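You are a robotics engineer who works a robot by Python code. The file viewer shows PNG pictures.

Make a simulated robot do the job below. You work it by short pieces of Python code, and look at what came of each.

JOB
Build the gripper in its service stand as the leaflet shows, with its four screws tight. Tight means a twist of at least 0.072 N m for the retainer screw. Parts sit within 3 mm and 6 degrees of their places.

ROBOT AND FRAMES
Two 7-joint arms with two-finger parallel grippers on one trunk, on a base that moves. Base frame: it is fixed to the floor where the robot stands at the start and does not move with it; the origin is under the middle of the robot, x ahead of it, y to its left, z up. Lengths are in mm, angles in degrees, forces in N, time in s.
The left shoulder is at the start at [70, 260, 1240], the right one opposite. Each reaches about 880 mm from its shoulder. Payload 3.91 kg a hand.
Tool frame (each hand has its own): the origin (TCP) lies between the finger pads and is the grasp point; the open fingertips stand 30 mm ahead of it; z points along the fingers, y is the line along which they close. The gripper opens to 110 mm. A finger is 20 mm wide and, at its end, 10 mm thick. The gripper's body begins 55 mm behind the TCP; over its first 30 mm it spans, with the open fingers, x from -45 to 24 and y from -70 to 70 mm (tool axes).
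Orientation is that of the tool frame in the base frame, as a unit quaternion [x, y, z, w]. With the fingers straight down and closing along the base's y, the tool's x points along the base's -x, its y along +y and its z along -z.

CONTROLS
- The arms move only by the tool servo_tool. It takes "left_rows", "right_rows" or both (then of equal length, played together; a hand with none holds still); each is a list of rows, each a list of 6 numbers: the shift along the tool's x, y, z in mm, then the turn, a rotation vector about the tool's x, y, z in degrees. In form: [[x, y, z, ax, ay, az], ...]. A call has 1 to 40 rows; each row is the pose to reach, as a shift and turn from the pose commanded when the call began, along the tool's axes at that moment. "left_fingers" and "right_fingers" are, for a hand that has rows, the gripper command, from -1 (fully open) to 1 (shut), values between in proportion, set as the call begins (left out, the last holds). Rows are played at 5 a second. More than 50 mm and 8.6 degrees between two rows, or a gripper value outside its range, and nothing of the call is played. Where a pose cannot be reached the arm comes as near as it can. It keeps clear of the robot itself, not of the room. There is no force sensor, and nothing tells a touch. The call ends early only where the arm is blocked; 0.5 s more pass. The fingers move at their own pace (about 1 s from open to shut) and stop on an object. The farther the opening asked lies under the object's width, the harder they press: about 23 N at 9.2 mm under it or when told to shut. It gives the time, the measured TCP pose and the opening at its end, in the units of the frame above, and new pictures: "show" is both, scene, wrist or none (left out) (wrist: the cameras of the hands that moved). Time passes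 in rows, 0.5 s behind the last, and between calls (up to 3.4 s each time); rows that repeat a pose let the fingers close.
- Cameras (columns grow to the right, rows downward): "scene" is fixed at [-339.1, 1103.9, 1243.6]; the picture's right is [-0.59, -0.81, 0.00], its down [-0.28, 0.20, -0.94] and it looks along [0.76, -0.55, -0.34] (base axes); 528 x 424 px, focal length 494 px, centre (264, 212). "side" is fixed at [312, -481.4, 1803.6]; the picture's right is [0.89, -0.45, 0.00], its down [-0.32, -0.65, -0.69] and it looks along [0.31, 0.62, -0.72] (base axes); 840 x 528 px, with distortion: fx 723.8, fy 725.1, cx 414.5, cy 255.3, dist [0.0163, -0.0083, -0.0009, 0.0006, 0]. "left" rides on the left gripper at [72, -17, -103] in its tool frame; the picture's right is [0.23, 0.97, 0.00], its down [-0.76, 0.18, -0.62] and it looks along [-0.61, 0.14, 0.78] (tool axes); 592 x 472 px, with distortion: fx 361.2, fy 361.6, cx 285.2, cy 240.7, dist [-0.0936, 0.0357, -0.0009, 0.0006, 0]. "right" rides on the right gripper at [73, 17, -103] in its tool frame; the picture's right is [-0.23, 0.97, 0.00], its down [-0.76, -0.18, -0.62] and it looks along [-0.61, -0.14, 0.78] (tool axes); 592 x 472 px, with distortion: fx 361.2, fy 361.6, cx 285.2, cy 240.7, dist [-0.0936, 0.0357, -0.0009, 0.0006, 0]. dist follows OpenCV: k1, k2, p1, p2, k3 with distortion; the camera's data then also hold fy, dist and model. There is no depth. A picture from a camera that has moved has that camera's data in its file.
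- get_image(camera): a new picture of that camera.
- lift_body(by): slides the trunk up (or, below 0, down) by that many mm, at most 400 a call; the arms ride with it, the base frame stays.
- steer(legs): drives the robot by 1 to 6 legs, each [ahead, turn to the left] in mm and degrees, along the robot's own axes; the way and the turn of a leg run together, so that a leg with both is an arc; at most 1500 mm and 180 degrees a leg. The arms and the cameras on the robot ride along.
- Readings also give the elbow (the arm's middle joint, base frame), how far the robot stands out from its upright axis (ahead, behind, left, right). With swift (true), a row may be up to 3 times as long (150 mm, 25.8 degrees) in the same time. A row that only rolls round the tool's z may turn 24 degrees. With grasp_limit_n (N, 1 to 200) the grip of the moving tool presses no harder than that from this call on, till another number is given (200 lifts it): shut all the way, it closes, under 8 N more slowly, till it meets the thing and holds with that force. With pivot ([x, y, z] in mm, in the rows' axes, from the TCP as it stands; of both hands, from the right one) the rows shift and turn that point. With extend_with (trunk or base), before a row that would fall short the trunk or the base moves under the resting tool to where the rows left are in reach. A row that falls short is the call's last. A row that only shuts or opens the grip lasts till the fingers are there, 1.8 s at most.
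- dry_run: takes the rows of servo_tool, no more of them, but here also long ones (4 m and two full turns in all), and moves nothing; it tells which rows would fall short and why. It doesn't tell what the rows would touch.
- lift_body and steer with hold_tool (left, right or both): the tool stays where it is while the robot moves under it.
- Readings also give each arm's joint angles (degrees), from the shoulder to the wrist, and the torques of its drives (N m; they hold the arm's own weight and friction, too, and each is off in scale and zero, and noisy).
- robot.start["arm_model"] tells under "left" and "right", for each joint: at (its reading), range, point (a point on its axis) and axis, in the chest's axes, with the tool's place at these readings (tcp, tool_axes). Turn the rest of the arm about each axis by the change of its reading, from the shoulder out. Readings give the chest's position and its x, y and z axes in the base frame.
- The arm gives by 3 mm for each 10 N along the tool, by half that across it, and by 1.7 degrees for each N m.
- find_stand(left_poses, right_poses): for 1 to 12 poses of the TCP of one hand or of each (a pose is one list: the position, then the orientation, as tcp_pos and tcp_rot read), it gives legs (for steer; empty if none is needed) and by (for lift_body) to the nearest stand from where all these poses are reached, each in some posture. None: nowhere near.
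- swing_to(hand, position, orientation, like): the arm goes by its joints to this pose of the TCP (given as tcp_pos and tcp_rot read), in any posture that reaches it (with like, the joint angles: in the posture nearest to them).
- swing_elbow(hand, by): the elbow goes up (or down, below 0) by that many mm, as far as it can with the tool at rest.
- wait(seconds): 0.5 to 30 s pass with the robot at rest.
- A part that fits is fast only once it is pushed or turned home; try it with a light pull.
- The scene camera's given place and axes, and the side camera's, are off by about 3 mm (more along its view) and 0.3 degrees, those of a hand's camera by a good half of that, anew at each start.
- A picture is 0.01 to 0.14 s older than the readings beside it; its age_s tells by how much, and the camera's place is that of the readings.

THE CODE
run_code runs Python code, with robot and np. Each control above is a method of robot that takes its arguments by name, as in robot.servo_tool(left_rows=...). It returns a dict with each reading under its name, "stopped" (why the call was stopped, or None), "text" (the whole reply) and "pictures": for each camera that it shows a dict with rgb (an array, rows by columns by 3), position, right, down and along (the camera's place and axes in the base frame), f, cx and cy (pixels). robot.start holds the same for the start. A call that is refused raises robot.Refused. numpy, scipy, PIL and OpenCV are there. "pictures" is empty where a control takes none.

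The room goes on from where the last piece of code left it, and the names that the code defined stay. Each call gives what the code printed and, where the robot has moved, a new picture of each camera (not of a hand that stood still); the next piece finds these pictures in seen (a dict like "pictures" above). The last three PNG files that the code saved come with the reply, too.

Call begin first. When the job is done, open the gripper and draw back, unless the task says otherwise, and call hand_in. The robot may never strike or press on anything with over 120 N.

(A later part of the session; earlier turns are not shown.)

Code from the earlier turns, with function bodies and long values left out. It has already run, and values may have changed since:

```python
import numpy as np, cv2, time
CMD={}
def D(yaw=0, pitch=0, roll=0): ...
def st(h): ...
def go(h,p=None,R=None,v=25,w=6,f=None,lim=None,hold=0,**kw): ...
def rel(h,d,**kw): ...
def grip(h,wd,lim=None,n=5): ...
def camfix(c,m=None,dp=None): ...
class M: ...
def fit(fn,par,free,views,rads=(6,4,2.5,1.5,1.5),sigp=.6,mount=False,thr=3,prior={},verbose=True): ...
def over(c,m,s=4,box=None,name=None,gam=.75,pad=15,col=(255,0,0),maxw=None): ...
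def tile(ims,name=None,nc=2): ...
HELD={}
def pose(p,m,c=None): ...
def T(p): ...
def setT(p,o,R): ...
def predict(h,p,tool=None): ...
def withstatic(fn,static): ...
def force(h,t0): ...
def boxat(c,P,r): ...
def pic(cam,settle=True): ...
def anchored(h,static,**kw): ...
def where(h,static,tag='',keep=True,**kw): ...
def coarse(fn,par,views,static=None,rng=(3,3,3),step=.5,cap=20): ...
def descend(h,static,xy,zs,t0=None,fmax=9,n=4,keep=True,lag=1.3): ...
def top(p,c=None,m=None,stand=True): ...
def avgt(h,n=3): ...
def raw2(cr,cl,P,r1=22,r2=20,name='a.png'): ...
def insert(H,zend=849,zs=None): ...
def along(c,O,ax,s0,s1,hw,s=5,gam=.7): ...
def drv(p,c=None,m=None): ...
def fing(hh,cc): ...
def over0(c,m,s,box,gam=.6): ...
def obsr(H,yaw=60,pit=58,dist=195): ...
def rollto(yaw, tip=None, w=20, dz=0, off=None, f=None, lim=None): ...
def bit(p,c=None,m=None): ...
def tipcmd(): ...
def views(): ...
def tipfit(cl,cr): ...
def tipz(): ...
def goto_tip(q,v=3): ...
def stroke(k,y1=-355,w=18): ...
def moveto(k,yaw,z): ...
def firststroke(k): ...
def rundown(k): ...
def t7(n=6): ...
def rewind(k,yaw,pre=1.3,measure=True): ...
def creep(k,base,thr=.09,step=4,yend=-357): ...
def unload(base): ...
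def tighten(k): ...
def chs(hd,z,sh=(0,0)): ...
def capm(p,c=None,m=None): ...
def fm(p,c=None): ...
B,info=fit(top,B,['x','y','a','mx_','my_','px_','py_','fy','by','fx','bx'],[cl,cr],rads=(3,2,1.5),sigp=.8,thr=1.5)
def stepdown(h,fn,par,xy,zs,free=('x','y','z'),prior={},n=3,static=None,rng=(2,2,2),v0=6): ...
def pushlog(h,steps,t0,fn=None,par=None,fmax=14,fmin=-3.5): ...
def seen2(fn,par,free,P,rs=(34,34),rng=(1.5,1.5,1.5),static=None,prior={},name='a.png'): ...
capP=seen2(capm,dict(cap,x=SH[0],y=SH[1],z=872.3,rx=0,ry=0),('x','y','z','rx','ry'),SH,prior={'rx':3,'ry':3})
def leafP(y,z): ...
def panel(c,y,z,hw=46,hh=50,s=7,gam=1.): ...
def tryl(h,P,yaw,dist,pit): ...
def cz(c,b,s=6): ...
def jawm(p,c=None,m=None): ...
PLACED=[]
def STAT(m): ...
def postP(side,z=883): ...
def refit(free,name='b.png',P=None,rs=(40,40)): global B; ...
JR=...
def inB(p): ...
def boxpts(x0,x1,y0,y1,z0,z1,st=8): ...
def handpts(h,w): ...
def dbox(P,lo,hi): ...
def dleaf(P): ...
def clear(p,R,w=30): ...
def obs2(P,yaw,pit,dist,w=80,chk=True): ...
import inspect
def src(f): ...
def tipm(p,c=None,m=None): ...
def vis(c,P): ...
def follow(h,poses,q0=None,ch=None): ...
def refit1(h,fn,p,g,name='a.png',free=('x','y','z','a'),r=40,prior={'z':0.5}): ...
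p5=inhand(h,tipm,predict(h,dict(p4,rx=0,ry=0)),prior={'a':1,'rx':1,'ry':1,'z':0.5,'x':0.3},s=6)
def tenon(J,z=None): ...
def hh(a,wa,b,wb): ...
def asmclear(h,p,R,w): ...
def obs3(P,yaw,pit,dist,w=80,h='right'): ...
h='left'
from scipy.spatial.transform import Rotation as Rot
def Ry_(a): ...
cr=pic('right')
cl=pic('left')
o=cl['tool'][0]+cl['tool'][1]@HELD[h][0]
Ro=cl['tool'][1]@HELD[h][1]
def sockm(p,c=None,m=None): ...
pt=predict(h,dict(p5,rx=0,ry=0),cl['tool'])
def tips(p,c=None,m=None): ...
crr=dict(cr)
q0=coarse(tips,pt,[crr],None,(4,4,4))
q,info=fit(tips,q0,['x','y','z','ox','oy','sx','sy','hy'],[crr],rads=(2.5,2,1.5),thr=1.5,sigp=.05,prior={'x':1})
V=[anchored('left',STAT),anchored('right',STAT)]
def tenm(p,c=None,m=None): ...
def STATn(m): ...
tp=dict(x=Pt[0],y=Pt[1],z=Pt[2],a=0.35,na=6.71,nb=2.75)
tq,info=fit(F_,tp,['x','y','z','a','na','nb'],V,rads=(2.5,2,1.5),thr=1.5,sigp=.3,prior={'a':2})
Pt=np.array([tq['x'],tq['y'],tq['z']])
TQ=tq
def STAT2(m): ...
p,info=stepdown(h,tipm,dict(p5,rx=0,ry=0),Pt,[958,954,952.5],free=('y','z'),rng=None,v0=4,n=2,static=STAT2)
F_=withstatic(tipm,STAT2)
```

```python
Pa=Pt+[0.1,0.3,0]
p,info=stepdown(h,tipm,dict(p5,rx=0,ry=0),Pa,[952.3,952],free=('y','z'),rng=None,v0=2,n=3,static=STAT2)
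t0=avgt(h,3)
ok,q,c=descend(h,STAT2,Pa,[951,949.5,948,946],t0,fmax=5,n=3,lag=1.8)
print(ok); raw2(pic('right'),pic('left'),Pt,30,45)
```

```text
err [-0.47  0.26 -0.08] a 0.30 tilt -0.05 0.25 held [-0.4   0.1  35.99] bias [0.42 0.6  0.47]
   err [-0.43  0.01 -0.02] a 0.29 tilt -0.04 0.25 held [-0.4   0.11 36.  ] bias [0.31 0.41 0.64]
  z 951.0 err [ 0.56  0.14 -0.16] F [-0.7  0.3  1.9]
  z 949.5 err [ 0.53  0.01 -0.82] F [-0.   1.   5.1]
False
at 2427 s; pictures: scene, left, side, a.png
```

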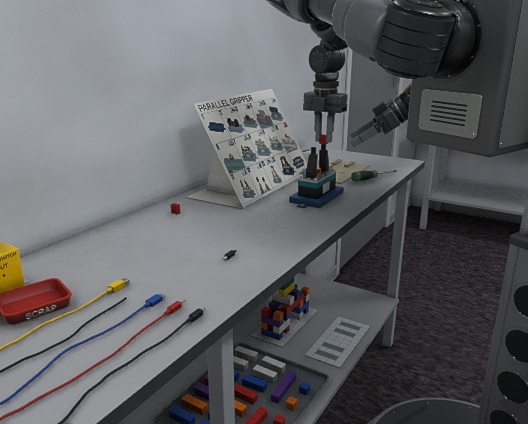

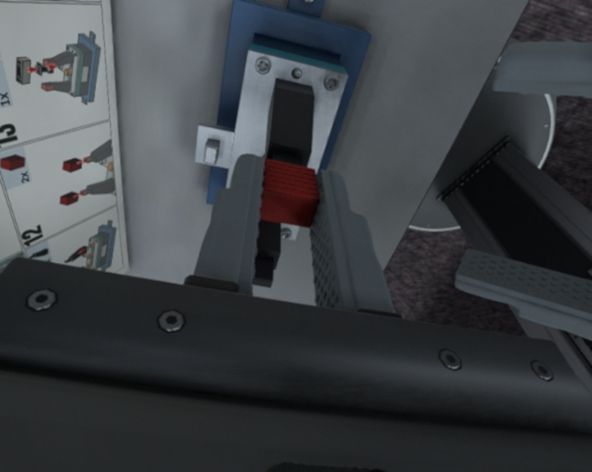

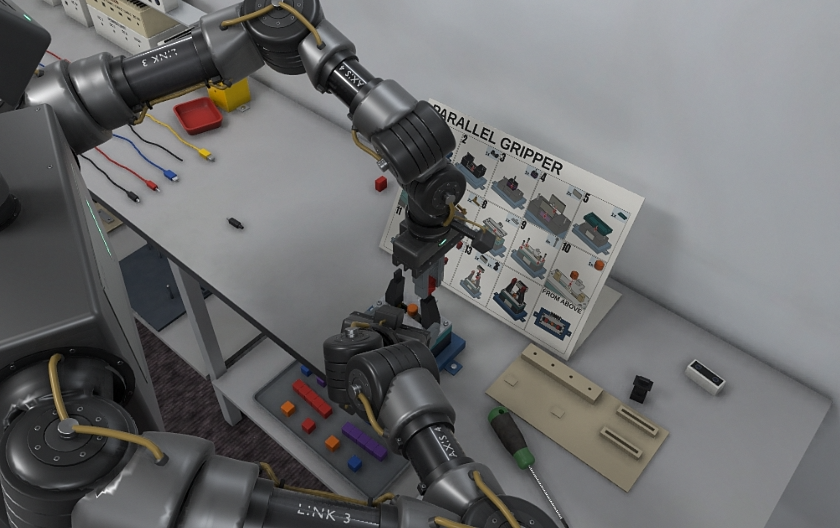

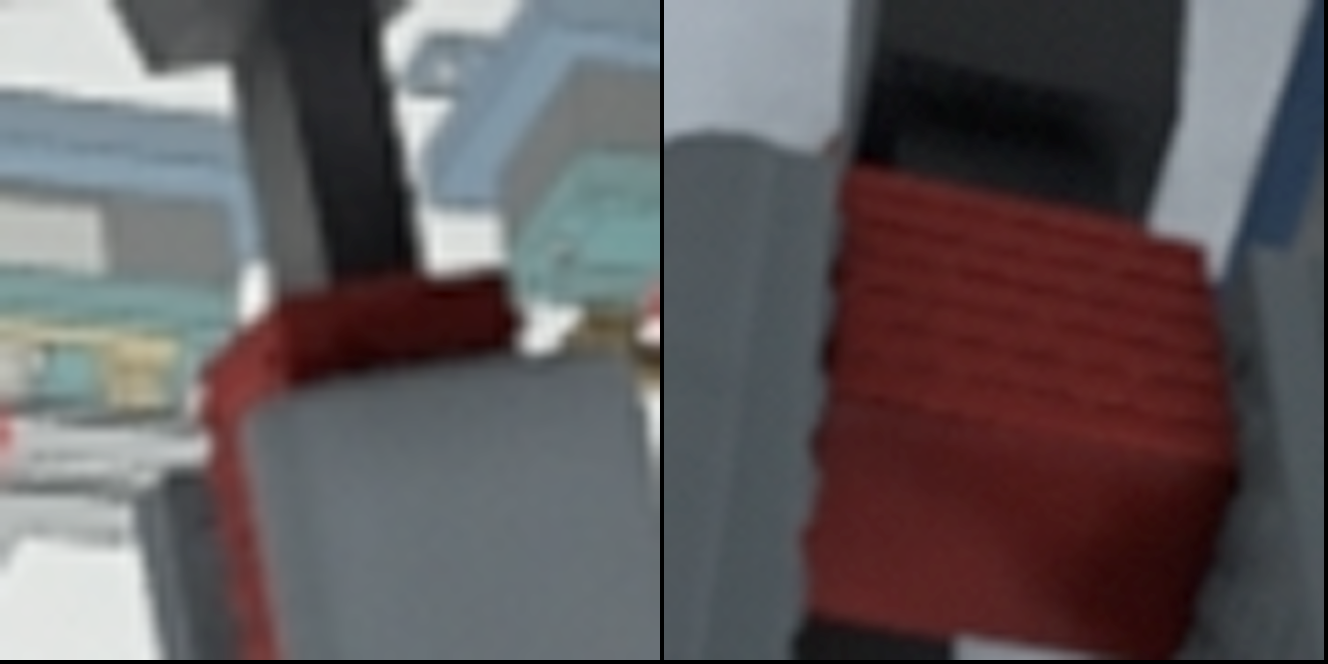

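```python
def pushlog2(h,steps,t0,fn,par,static,free=('y','z'),fmax=12,fmin=-3.5):
    for dz in steps:
        rel(h,np.array([0,0,dz]) if np.isscalar(dz) else dz,v=1); F=force(h,t0); q,R,c=where(h,static,keep=False); F=(F+force(h,t0))/2
        cr=anchored('right' if h=='left' else 'left',static); cr['hands'][h]=c['hands'][h]
        p,_=fit(withstatic(fn,static),predict(h,par,c['tool']),list(free),[c,cr],rads=(2.5,2,1.5),thr=1.5,sigp=.2,verbose=False)
        print('   cmd %.1f'%(CMD[h][0]+CMD[h][1]@HELD[h][0])[2],'hand',q.round(2),'F',F.round(1),'seen',T(p)[0].round(2))
        if F[2]>fmax or F[2]<fmin: break
    return F
TP=dict(p5,rx=0,ry=0)
pushlog2(h,[-1,-1,-1,-1,-1],t0,tipm,TP,STAT2,fmax=10)
raw2(pic('right'),pic('left'),Pt,30,45)
```

```text
cmd 948.0 hand [675.66 -94.85 948.28] F [0.1 0.2 0.6] seen [675.66 -94.69 948.08]
   cmd 947.0 hand [675.24 -95.4  946.81] F [0.2 0.8 0.7] seen [675.24 -95.24 946.66]
   cmd 946.0 hand [675.44 -95.61 945.65] F [0.1 0.7 0.4] seen [675.44 -95.32 945.32]
   cmd 945.0 hand [675.46 -95.64 945.68] F [ 0.   0.2 -0.1] seen [675.46 -95.37 945.34]
   cmd 944.0 hand [675.39 -95.46 944.38] F [0.2 0.5 0.5] seen [675.39 -95.18 943.98]
at 2435 s; pictures: scene, left, side, a.png
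```

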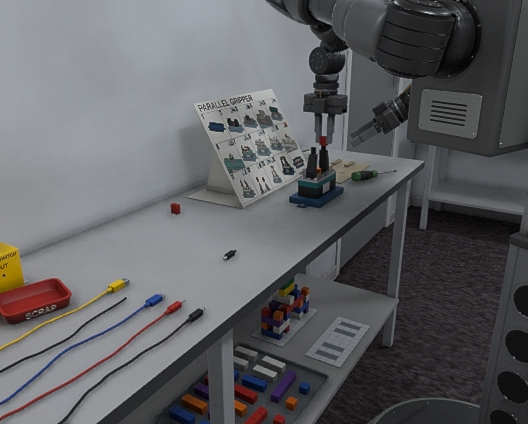

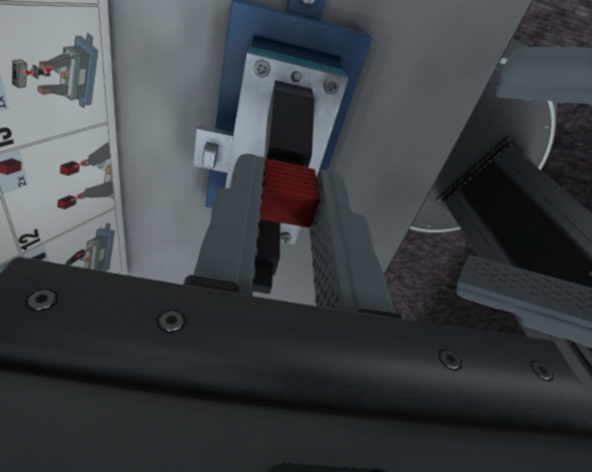

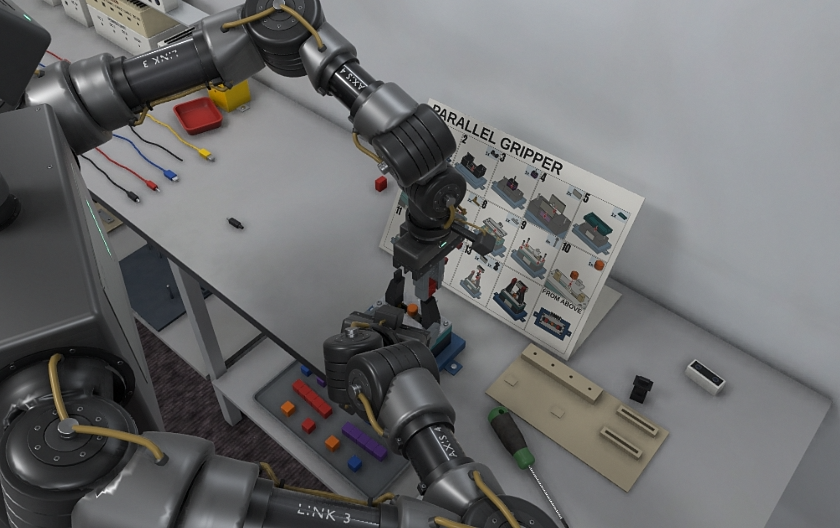

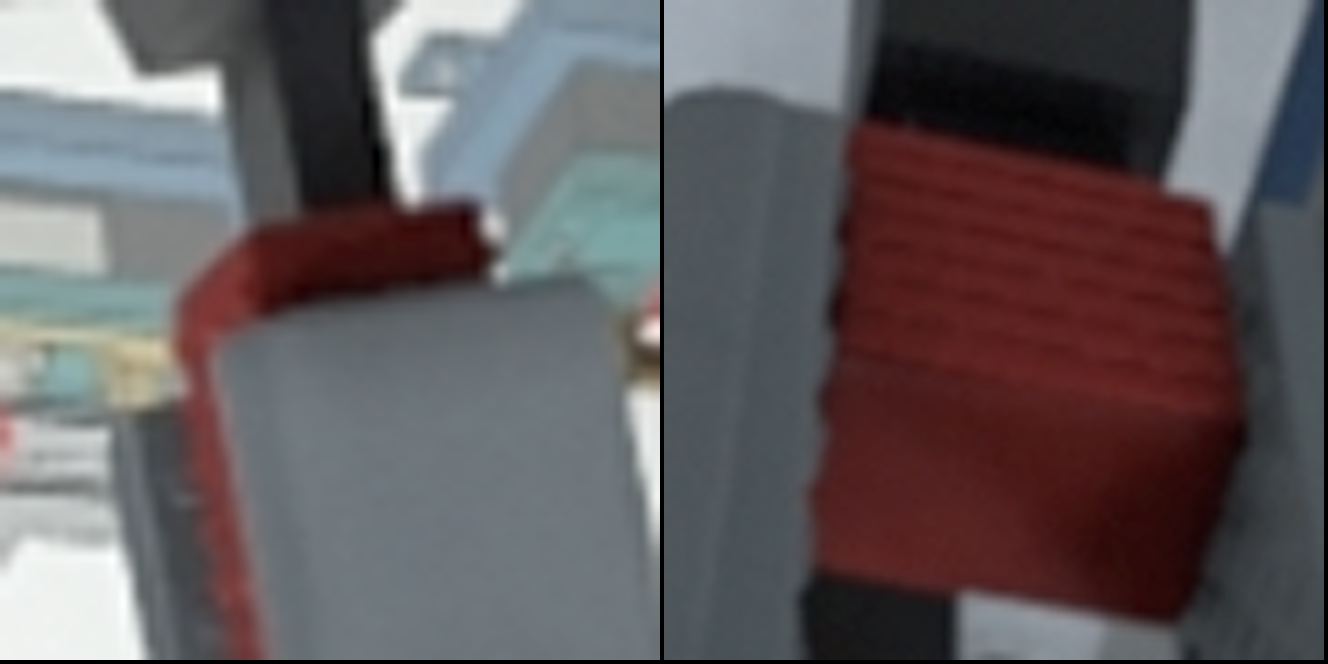

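```python
ok,q,c=descend(h,STAT2,Pt,[941,938,935.5,933.5],t0,fmax=8,n=3,lag=2)
pushlog2(h,[-1,-1,-1,-1.5,-1.5,-1.5,-1],t0,tipm,TP,STAT2,fmax=10.5)
raw2(pic('right'),pic('left'),Pt-[0,0,12],30,45)
```

```text
z 941.0 err [ 0.46 -0.21 -0.26] F [0.3 0.5 0.9]
  z 938.0 err [-0.5  -0.41  0.36] F [0.6 0.2 0.5]
  z 935.5 err [-0.42 -0.24 -0.41] F [0.9 0.6 1. ]
  z 933.5 err [-0.55  0.31 -0.26] F [0.2 0.4 1. ]
   cmd 932.1 hand [674.56 -94.92 932.82] F [0.4 0.2 0.1] seen [674.56 -94.44 932.  ]
   cmd 931.1 hand [674.28 -94.21 931.83] F [ 0.9 -0.4  0.5] seen [674.28 -93.98 931.39]
   cmd 930.1 hand [674.72 -94.34 931.89] F [-0.  -0.6  4.4] seen [674.72 -93.86 931.2 ]
   cmd 928.6 hand [674.72 -94.38 931.93] F [1.1 0.6 6.2] seen [674.72 -93.94 931.28]
   cmd 927.1 hand [674.76 -94.59 932.12] F [ 0.7  2.6 10.2] seen [674.76 -93.97 931.17]
   cmd 925.6 hand [674.6  -94.63 932.3 ] F [ 1.3  1.4 11.3] seen [674.6  -93.92 931.17]
at 2450 s; pictures: scene, left, side, a.png
```

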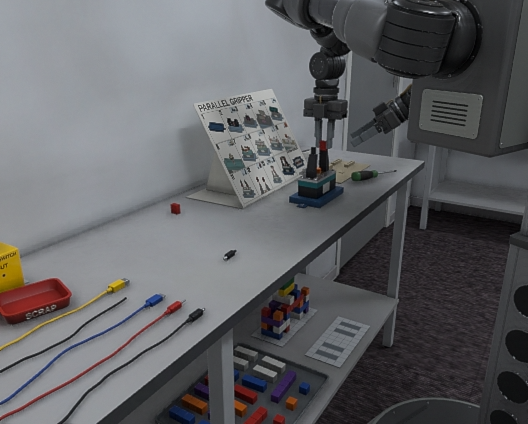

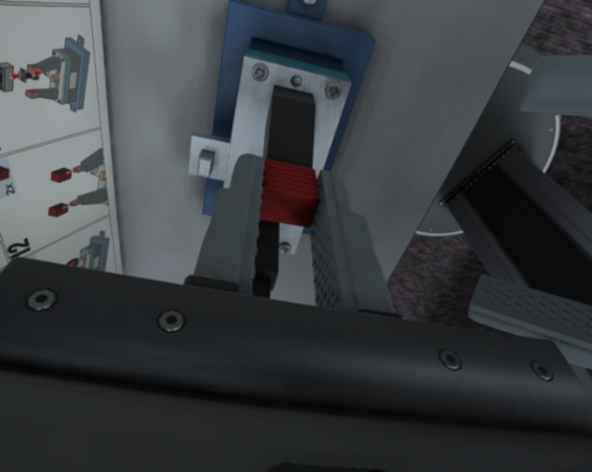

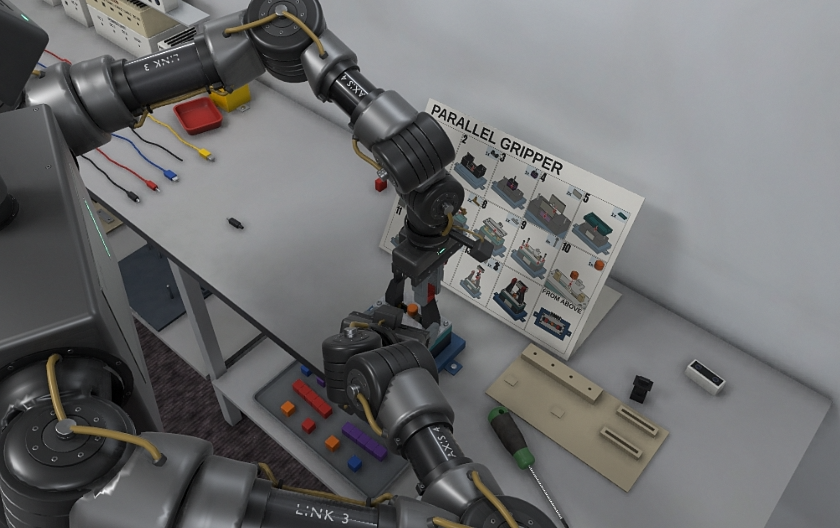

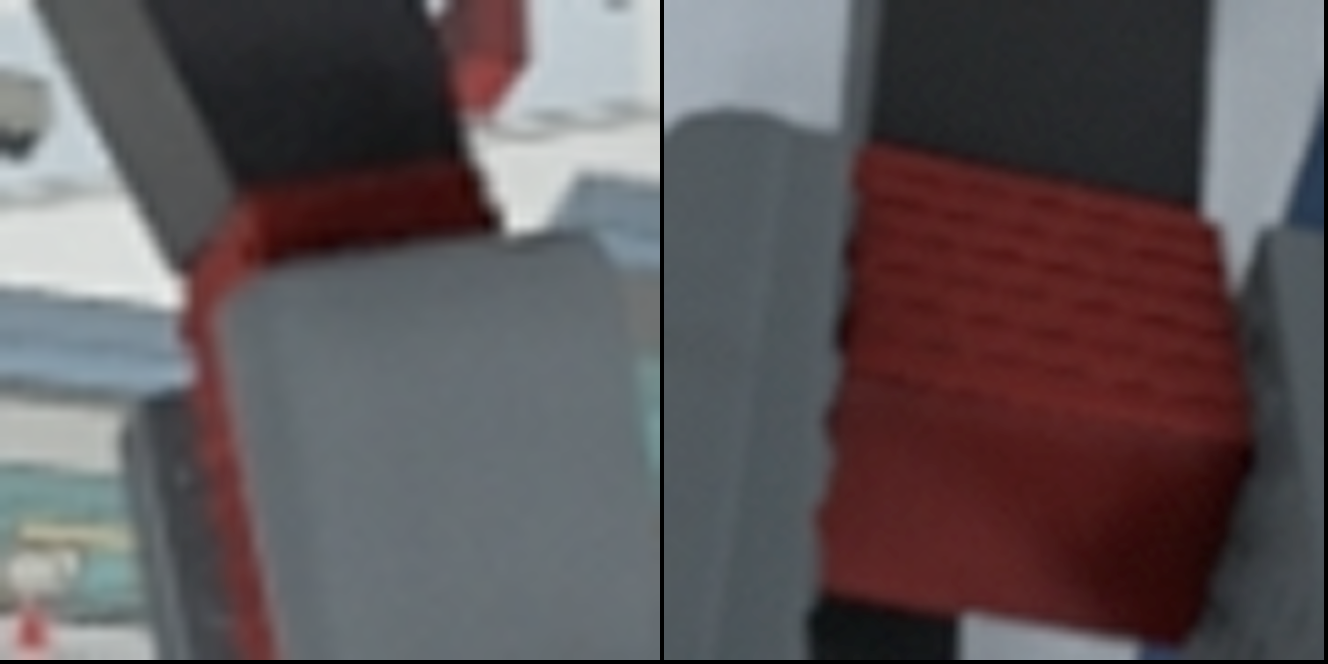

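```python
pushlog2(h,[3,2,1,0.7,0.6,0.5,0.5],t0,tipm,TP,STAT2,fmax=20,fmin=-2.5)
raw2(pic('right'),pic('left'),Pt-[0,0,12],30,45)
```

```text
cmd 928.6 hand [674.66 -94.78 932.5 ] F [1.  0.9 5.9] seen [674.66 -93.97 931.22]
   cmd 930.6 hand [674.72 -94.83 932.53] F [0.6 0.  2. ] seen [674.72 -94.03 931.23]
   cmd 931.6 hand [674.74 -94.91 932.61] F [ 0.3 -0.4 -0.4] seen [674.74 -94.12 931.28]
   cmd 932.3 hand [674.94 -94.95 932.9 ] F [ 0.4 -0.3  0.2] seen [674.94 -94.58 932.31]
   cmd 932.9 hand [675.68 -94.62 933.11] F [-0.  -0.2 -0.3] seen [675.68 -94.64 933.33]
   cmd 933.4 hand [675.64 -94.61 932.85] F [ 0.5 -0.1 -0.1] seen [675.64 -94.8  933.29]
   cmd 933.9 hand [675.61 -94.56 932.86] F [ 0.1 -0.1 -0. ] seen [675.61 -94.79 933.31]
at 2462 s; pictures: scene, side, a.png
```

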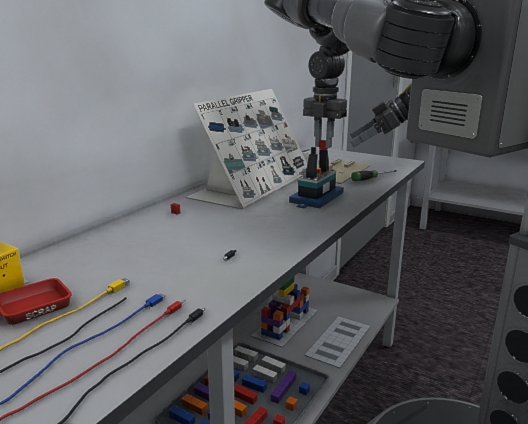

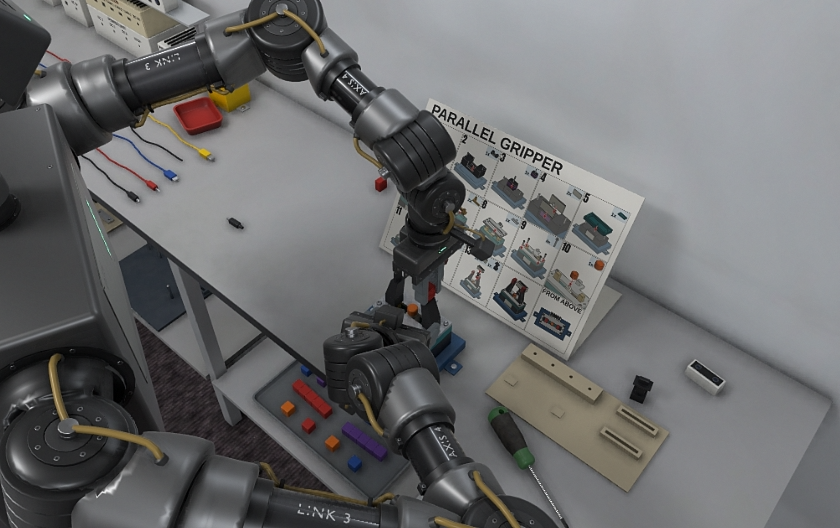

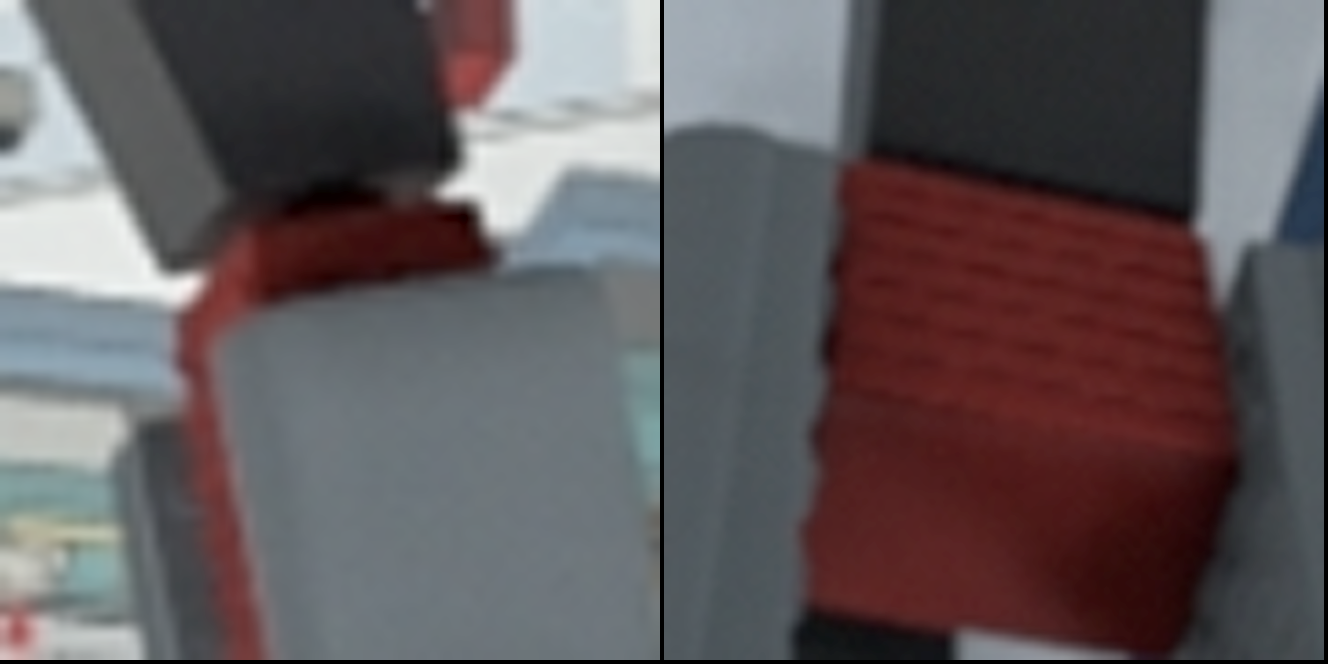

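```python
pushlog2(h,[np.array([-0.3,-0.7,-1]),np.array([0,0,-0.8])],t0,tipm,TP,STAT2,fmax=20)
raw2(pic('right'),pic('left'),Pt-[0,0,12],30,45)
```

```text
cmd 932.9 hand [675.04 -95.38 933.73] F [0.4 0.2 0.4] seen [675.04 -95.01 933.12]
   cmd 932.1 hand [674.52 -95.59 932.16] F [0.6 1.1 0.7] seen [674.52 -95.18 931.57]
at 2466 s; pictures: scene, side, a.png
```

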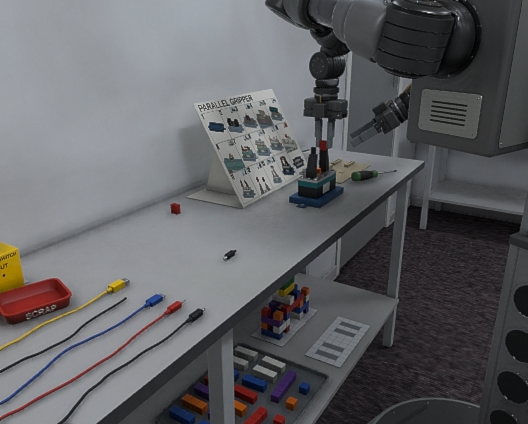

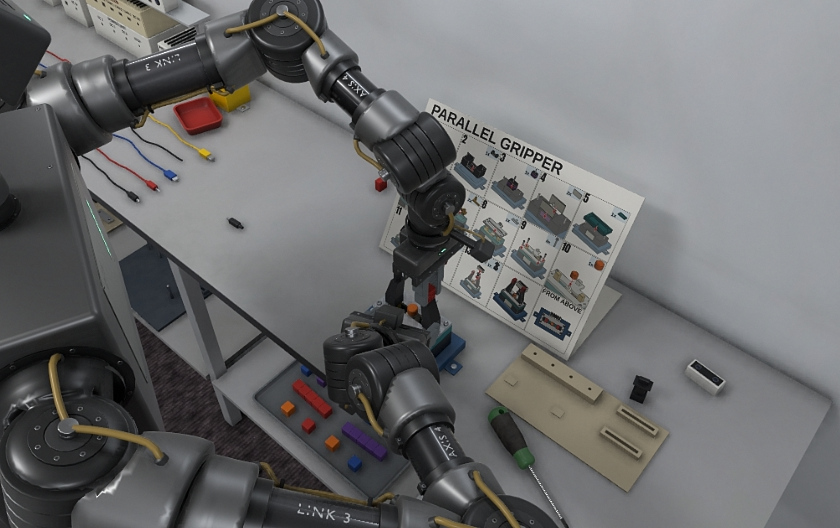

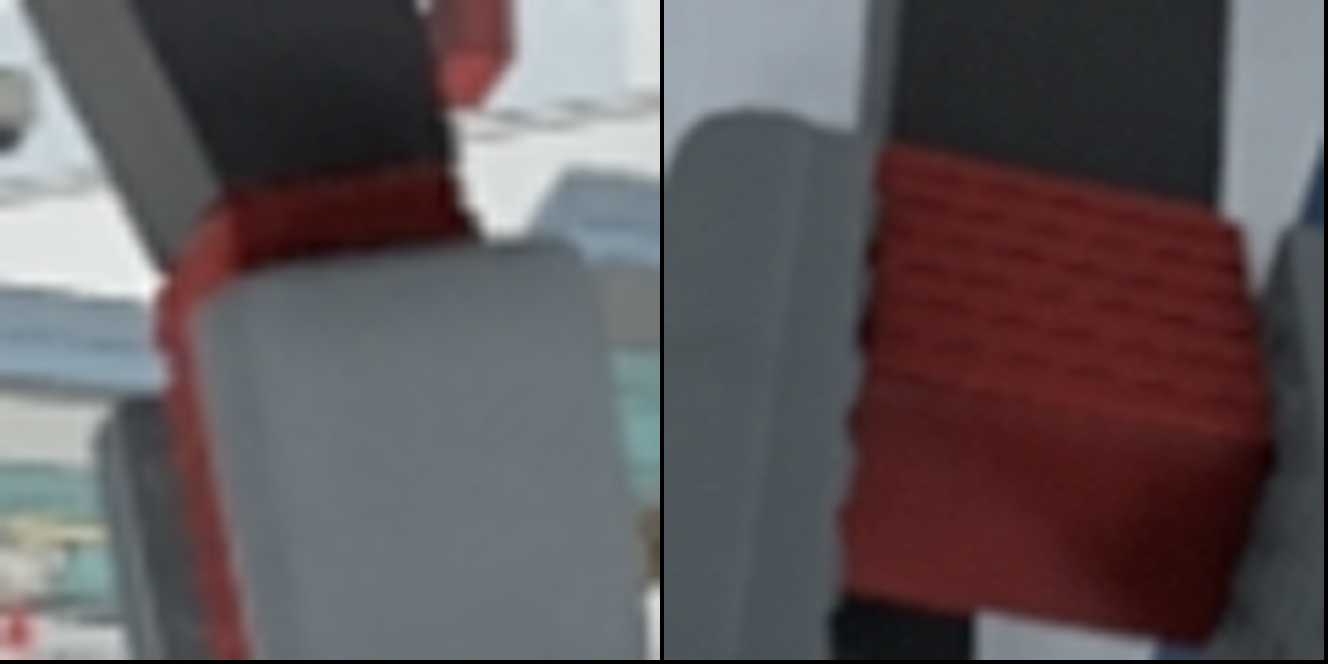

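```python
pushlog2(h,[np.array([0.3,0.1,-1.5]),-2,-2,-1.5,-1],t0,tipm,TP,STAT2,fmax=13)
print('pull')
pushlog2(h,[3,2.5,1.5,1,0.7,0.7,0.7],t0,tipm,TP,STAT2,fmax=20,fmin=-2.5)
raw2(pic('right'),pic('left'),Pt-[0,0,12],30,45)
```

```text
cmd 930.6 hand [674.68 -95.37 932.13] F [0.8 1.5 2.8] seen [674.68 -94.88 931.22]
   cmd 928.6 hand [674.66 -95.37 931.67] F [0.8 1.5 6.6] seen [674.66 -95.03 931.17]
   cmd 926.6 hand [674.61 -95.34 931.59] F [1.3 1.5 7.6] seen [674.61 -95.09 931.25]
   cmd 925.1 hand [674.52 -95.36 931.72] F [ 1.5  2.  11.6] seen [674.52 -95.04 931.21]
   cmd 924.1 hand [674.56 -95.32 931.85] F [ 2.1  2.4 14.9] seen [674.56 -94.89 931.04]
pull
   cmd 927.1 hand [674.67 -95.59 931.59] F [0.6 2.8 7.8] seen [674.67 -95.33 931.28]
   cmd 929.6 hand [674.61 -95.52 931.77] F [0.9 1.7 4.3] seen [674.61 -95.18 931.31]
   cmd 931.1 hand [674.72 -95.76 931.83] F [0.4 0.9 0. ] seen [674.72 -95.38 931.34]
   cmd 932.1 hand [675.68 -95.33 932.05] F [0.1 0.3 0.3] seen [675.68 -94.89 931.32]
   cmd 932.8 hand [675.56 -95.15 933.2 ] F [ 0.3  0.1 -0.3] seen [675.56 -94.88 932.79]
   cmd 933.5 hand [675.13 -94.65 933.77] F [ 0.6 -0.2 -0.5] seen [675.13 -94.44 933.65]
   cmd 934.2 hand [674.51 -95.16 934.3 ] F [ 0.6  0.  -0.4] seen [674.51 -95.18 934.48]
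at 2486 s; pictures: scene, side, a.png
```

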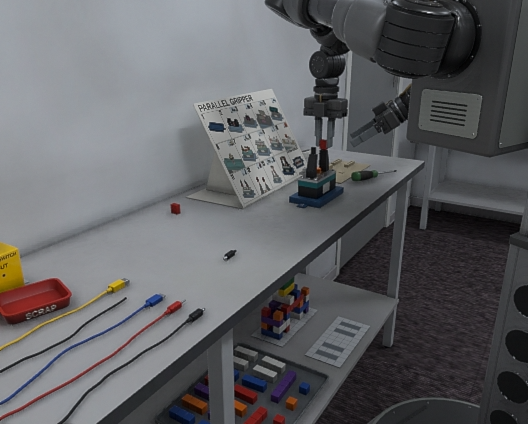

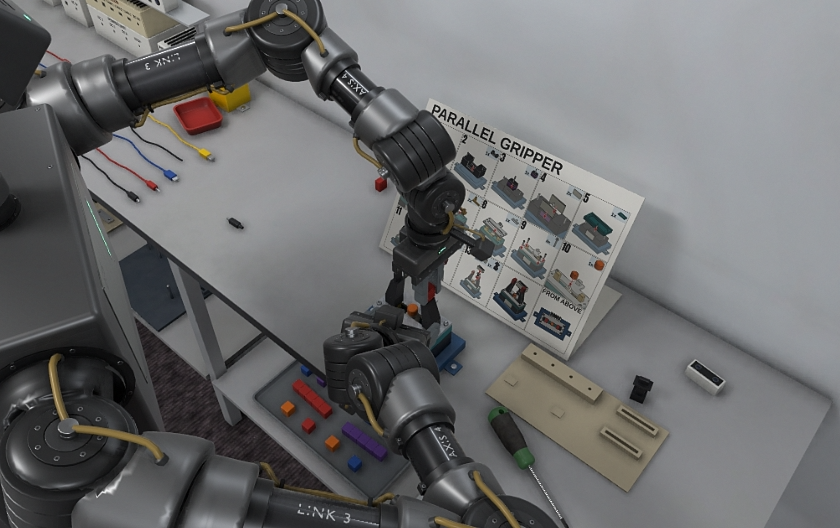

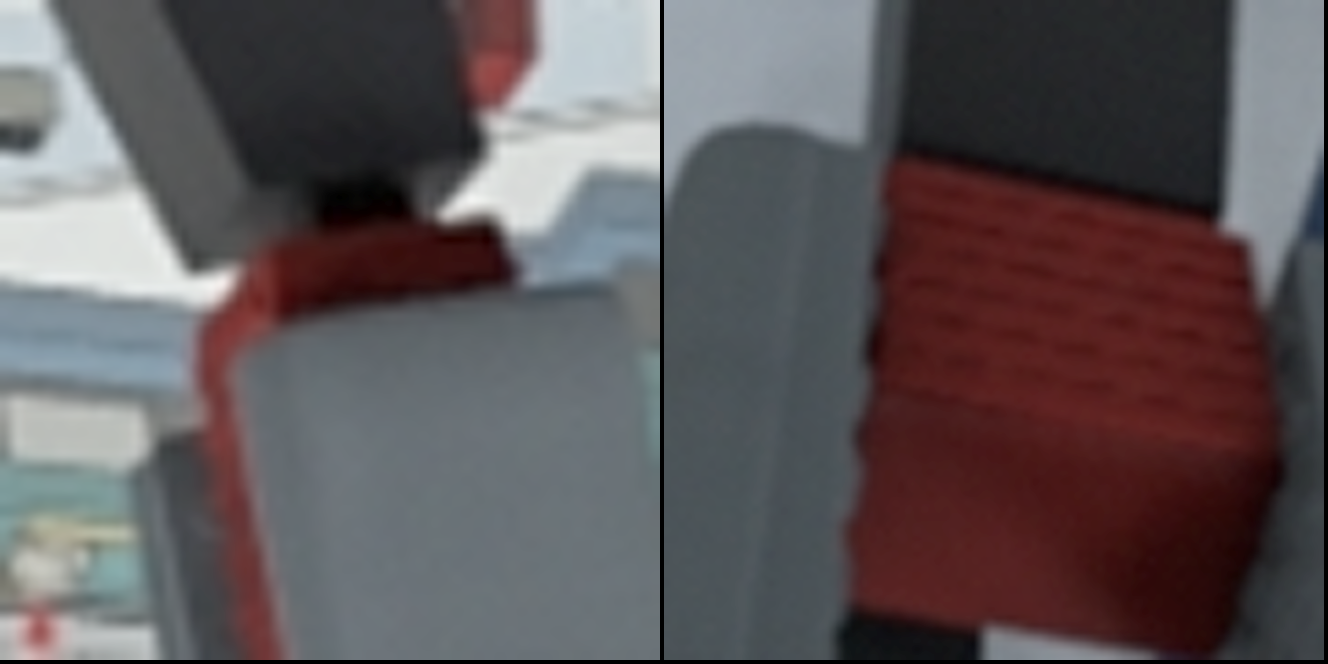

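```python
pushlog2(h,[np.array([0.2,0,-2]),-1.5,-1.5],t0,tipm,TP,STAT2,fmax=4)
pushlog2(h,[1],t0,tipm,TP,STAT2,fmax=4)
grip(h,27); grip(h,36)
rel(h,[0,0,30],v=8)
TR=seen2(tipm,dict(TP,x=Pt[0],y=Pt[1],z=931.3,a=0.4),('x','y','z','a','rx','ry'),Pt-[0,0,5],rs=(42,36),static=STAT2,prior={'a':2,'rx':1.5,'ry':1.5}); st(h)
```

```text
cmd 932.2 hand [675.07 -95.27 933.4 ] F [ 0.5  0.2 -0. ] seen [675.07 -94.86 932.75]
   cmd 930.7 hand [674.59 -95.64 932.23] F [1.3 1.3 0.5] seen [674.59 -95.19 931.46]
   cmd 929.2 hand [674.86 -95.38 931.67] F [1.3 1.6 4.5] seen [674.86 -95.16 931.33]
   cmd 930.2 hand [674.92 -95.39 931.92] F [1.  0.7 1.8] seen [674.92 -95.02 931.32]
  coarse [ 0.  -0.5  1. ]
x=675.14(0.17) y=-95.80(0.18) z=931.98(0.13) a=1.13(0.67) rx=-1.65(0.54) ry=-0.86(0.45) | n 1234 med 0.36
left p [674.1 -95.8 994.3] ypr [90.3  0.   0.2] w 36.3 | err [-0.3  0.2 -1.9] [0.  0.2 0. ] q [ 107.   -3. -115.   80.  -67.   22.  -73.] stop None
at 2498 s; pictures: scene, left, side, a.png
```

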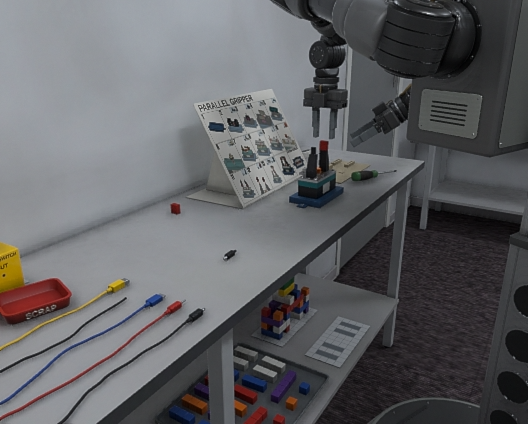

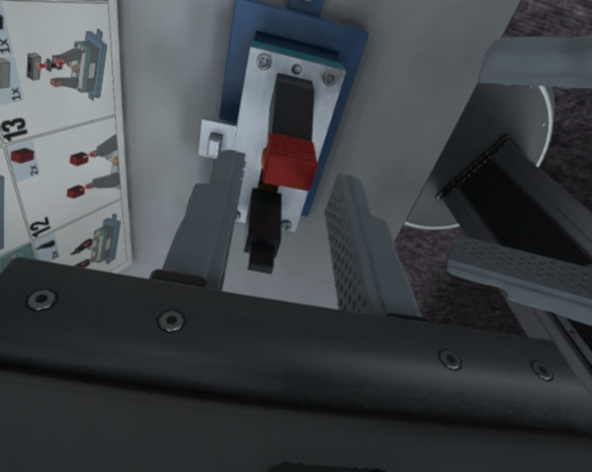

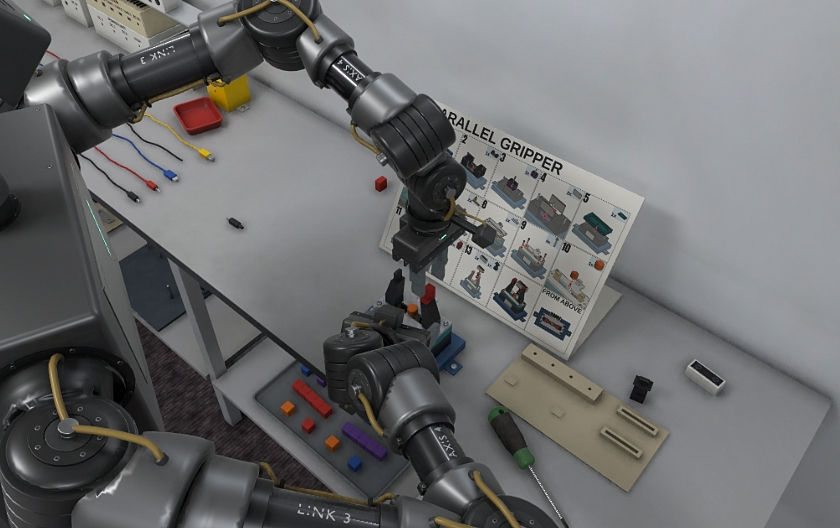

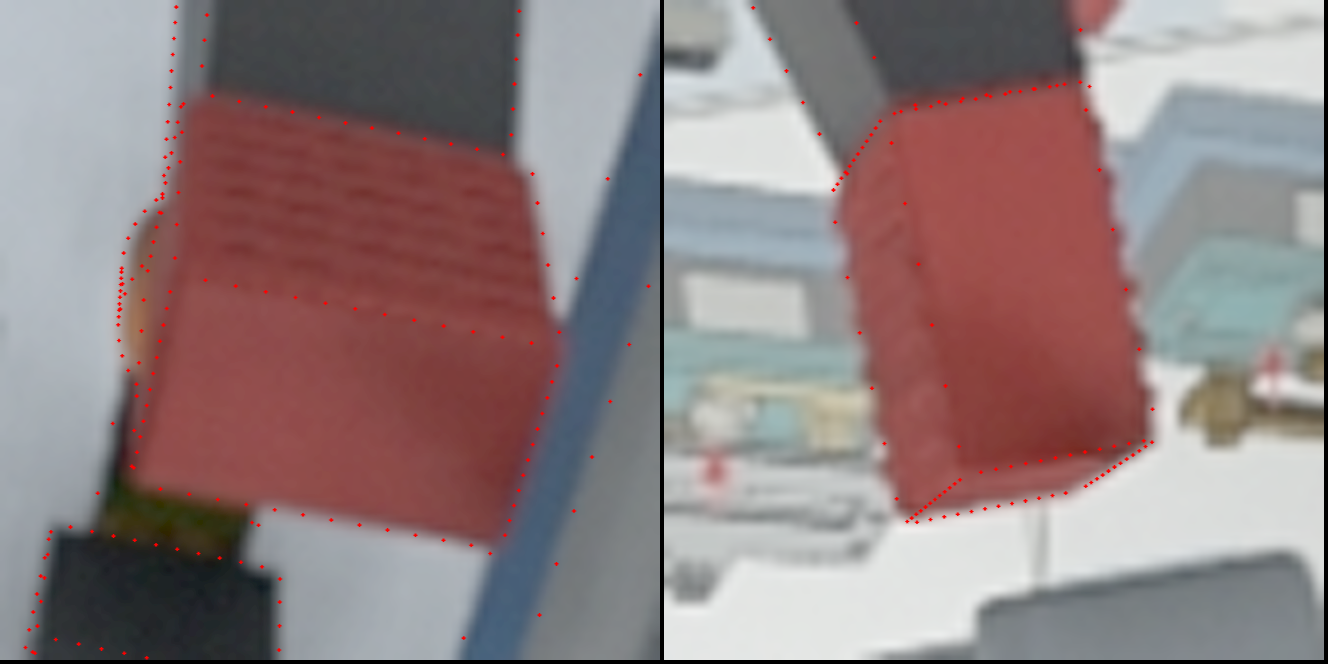

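```python
def presslog(h,steps,t0,static,fmax=25):
    for dz in steps:
        rel(h,np.array([0,0,dz]) if np.isscalar(dz) else dz,v=1); F=force(h,t0); c=anchored(h,static); F=(F+force(h,t0))/2
        tp,tR=c['tool']; print('   cmd %.1f'%(CMD[h][0][2]-30),'ends',(tp+tR@[0,0,30]).round(2),'F',F.round(1))
        if F[2]>fmax: break
    return F
grip(h,0)
def STAT3(m):
    STAT2(m); tipm(TR,None,m)
c=anchored(h,STAT3); tp,tR=c['tool']; e=tp+tR@[0,0,30]; print(e)
rel(h,np.array([675,-95.2,959])-e,v=2); t0=avgt(h,3)
presslog(h,[-1.5,-1.5,-1.5,-2,-2,-2,-2,-2,-2],t0,STAT3,fmax=23)
raw2(pic('right'),pic('left'),Pt-[0,0,2],36,45)
```

```text
[676.37163224 -95.21014985 965.20905291]
   cmd 958.5 ends [673.56 -96.04 958.94] F [0.1 0.4 0.3]
   cmd 957.0 ends [673.36 -95.4  957.15] F [ 0.1 -0.2  0.2]
   cmd 955.5 ends [673.74 -95.72 957.19] F [0.5 0.8 3. ]
   cmd 953.5 ends [673.75 -95.85 957.25] F [0.5 1.6 6.7]
   cmd 951.5 ends [673.8  -95.72 957.19] F [-0.4  0.7 11.7]
   cmd 949.5 ends [673.5  -95.68 957.38] F [ 1.3  1.6 13.2]
   cmd 947.5 ends [673.3  -95.63 957.22] F [ 1.9  2.3 17. ]
   cmd 945.5 ends [673.38 -95.58 956.96] F [ 2.   2.8 20.6]
   cmd 943.5 ends [673.47 -95.55 956.99] F [ 0.7  1.8 23.7]
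at 2515 s; pictures: scene, left, side, a.png
```

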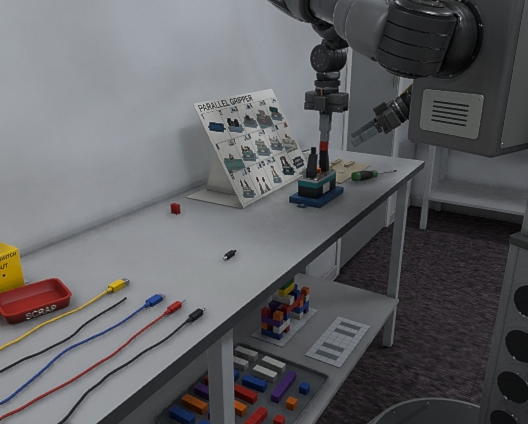

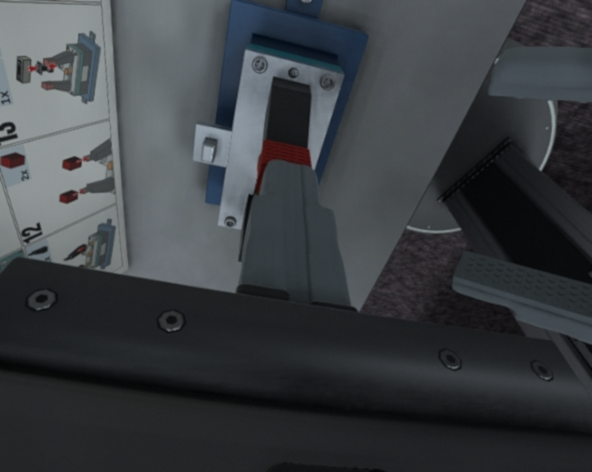

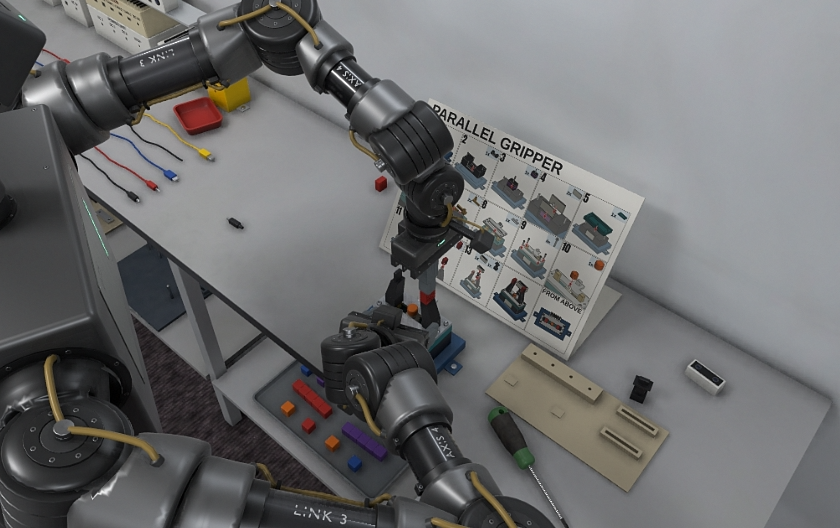

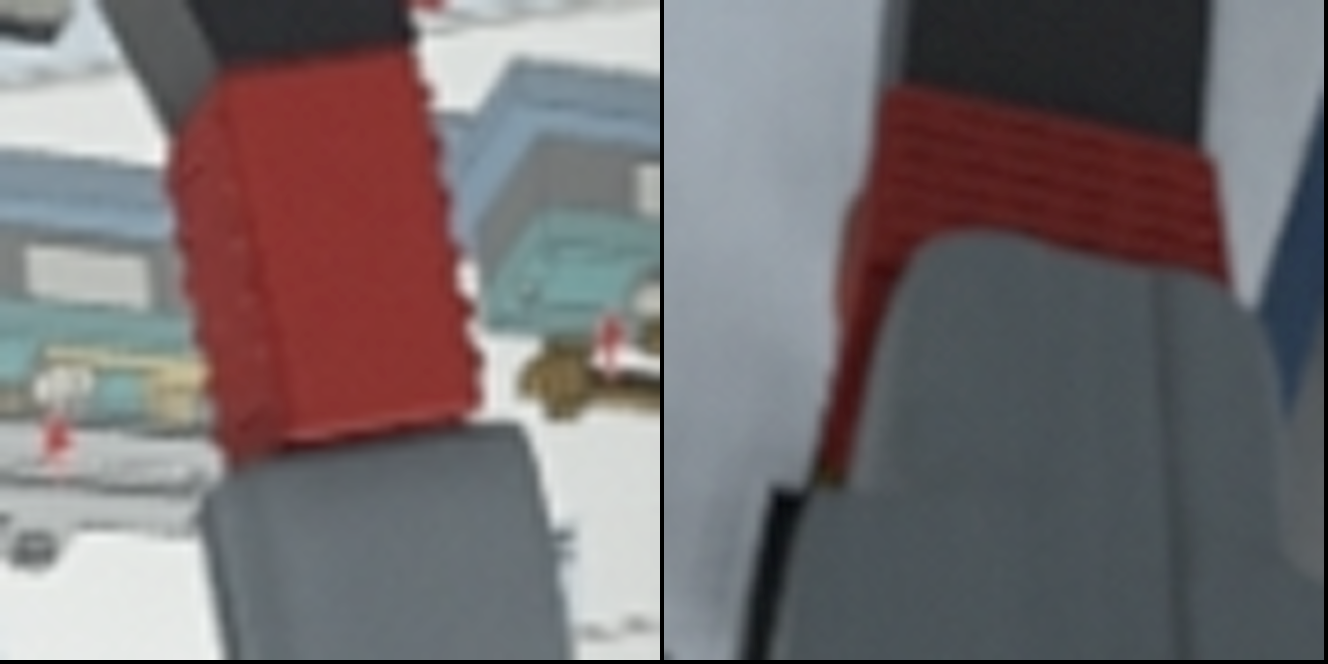

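```python
rel(h,[0,0,14],v=2); rel(h,[0,0,6],v=3); grip(h,36)
c=anchored(h,STAT3); tp,tR=c['tool']; print(tp)
rel(h,np.array([675.1,-95.3,974])-tp,v=5)
c=anchored(h,STAT3); tp,tR=c['tool']; print(tp)
rel(h,np.array([675.1,-95.3,967.3])-tp,v=2)
c=anchored(h,STAT3); tp,tR=c['tool']; print(tp)
if abs(tp[0]-675.1)>0.5: 
    rel(h,np.array([675.1,-95.3,967.3])-tp,v=1); c=anchored(h,STAT3); tp,tR=c['tool']; print(tp)
t0=avgt(h,3)
grip(h,27); grip(h,0); 
c=anchored(h,STAT3); tp,tR=c['tool']; HELD[h]=(tR.T@(np.array([tp[0],-95.2,931.3])-tp),HELD[h][1]); print(HELD[h][0],force(h,t0))
pushlog2(h,[0.7,0.7,0.7,0.7],t0,tipm,TP,STAT2,fmax=20,fmin=-3.5)
raw2(pic('right'),pic('left'),Pt-[0,0,12],30,45)
```

```text
[674.56759836 -96.27460696 993.56084664]
[674.67687688 -94.81366332 973.46207773]
[674.01842413 -95.28763933 968.10467395]
[675.64240748 -94.56858624 966.84832786]
[ 0.18987249 -0.18238493 36.40610014] [-0.36942607 -0.35427358  0.85524744]
   cmd 931.3 hand [675.7  -94.66 931.69] F [-0.1  0.6  0.6] seen [675.7  -93.98 931.31]
   cmd 932.0 hand [675.72 -94.85 932.29] F [-0.4 -0.5 -0.6] seen [675.72 -94.38 932.24]
   cmd 932.7 hand [675.47 -94.34 932.78] F [-0.2  0.1 -0.3] seen [675.47 -93.99 933.02]
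   cmd 933.4 hand [675.65 -94.45 933.5 ] F [ 0.2  0.3 -0.4] seen [675.65 -94.18 933.91]
at 2536 s; pictures: scene, left, side, a.png
```

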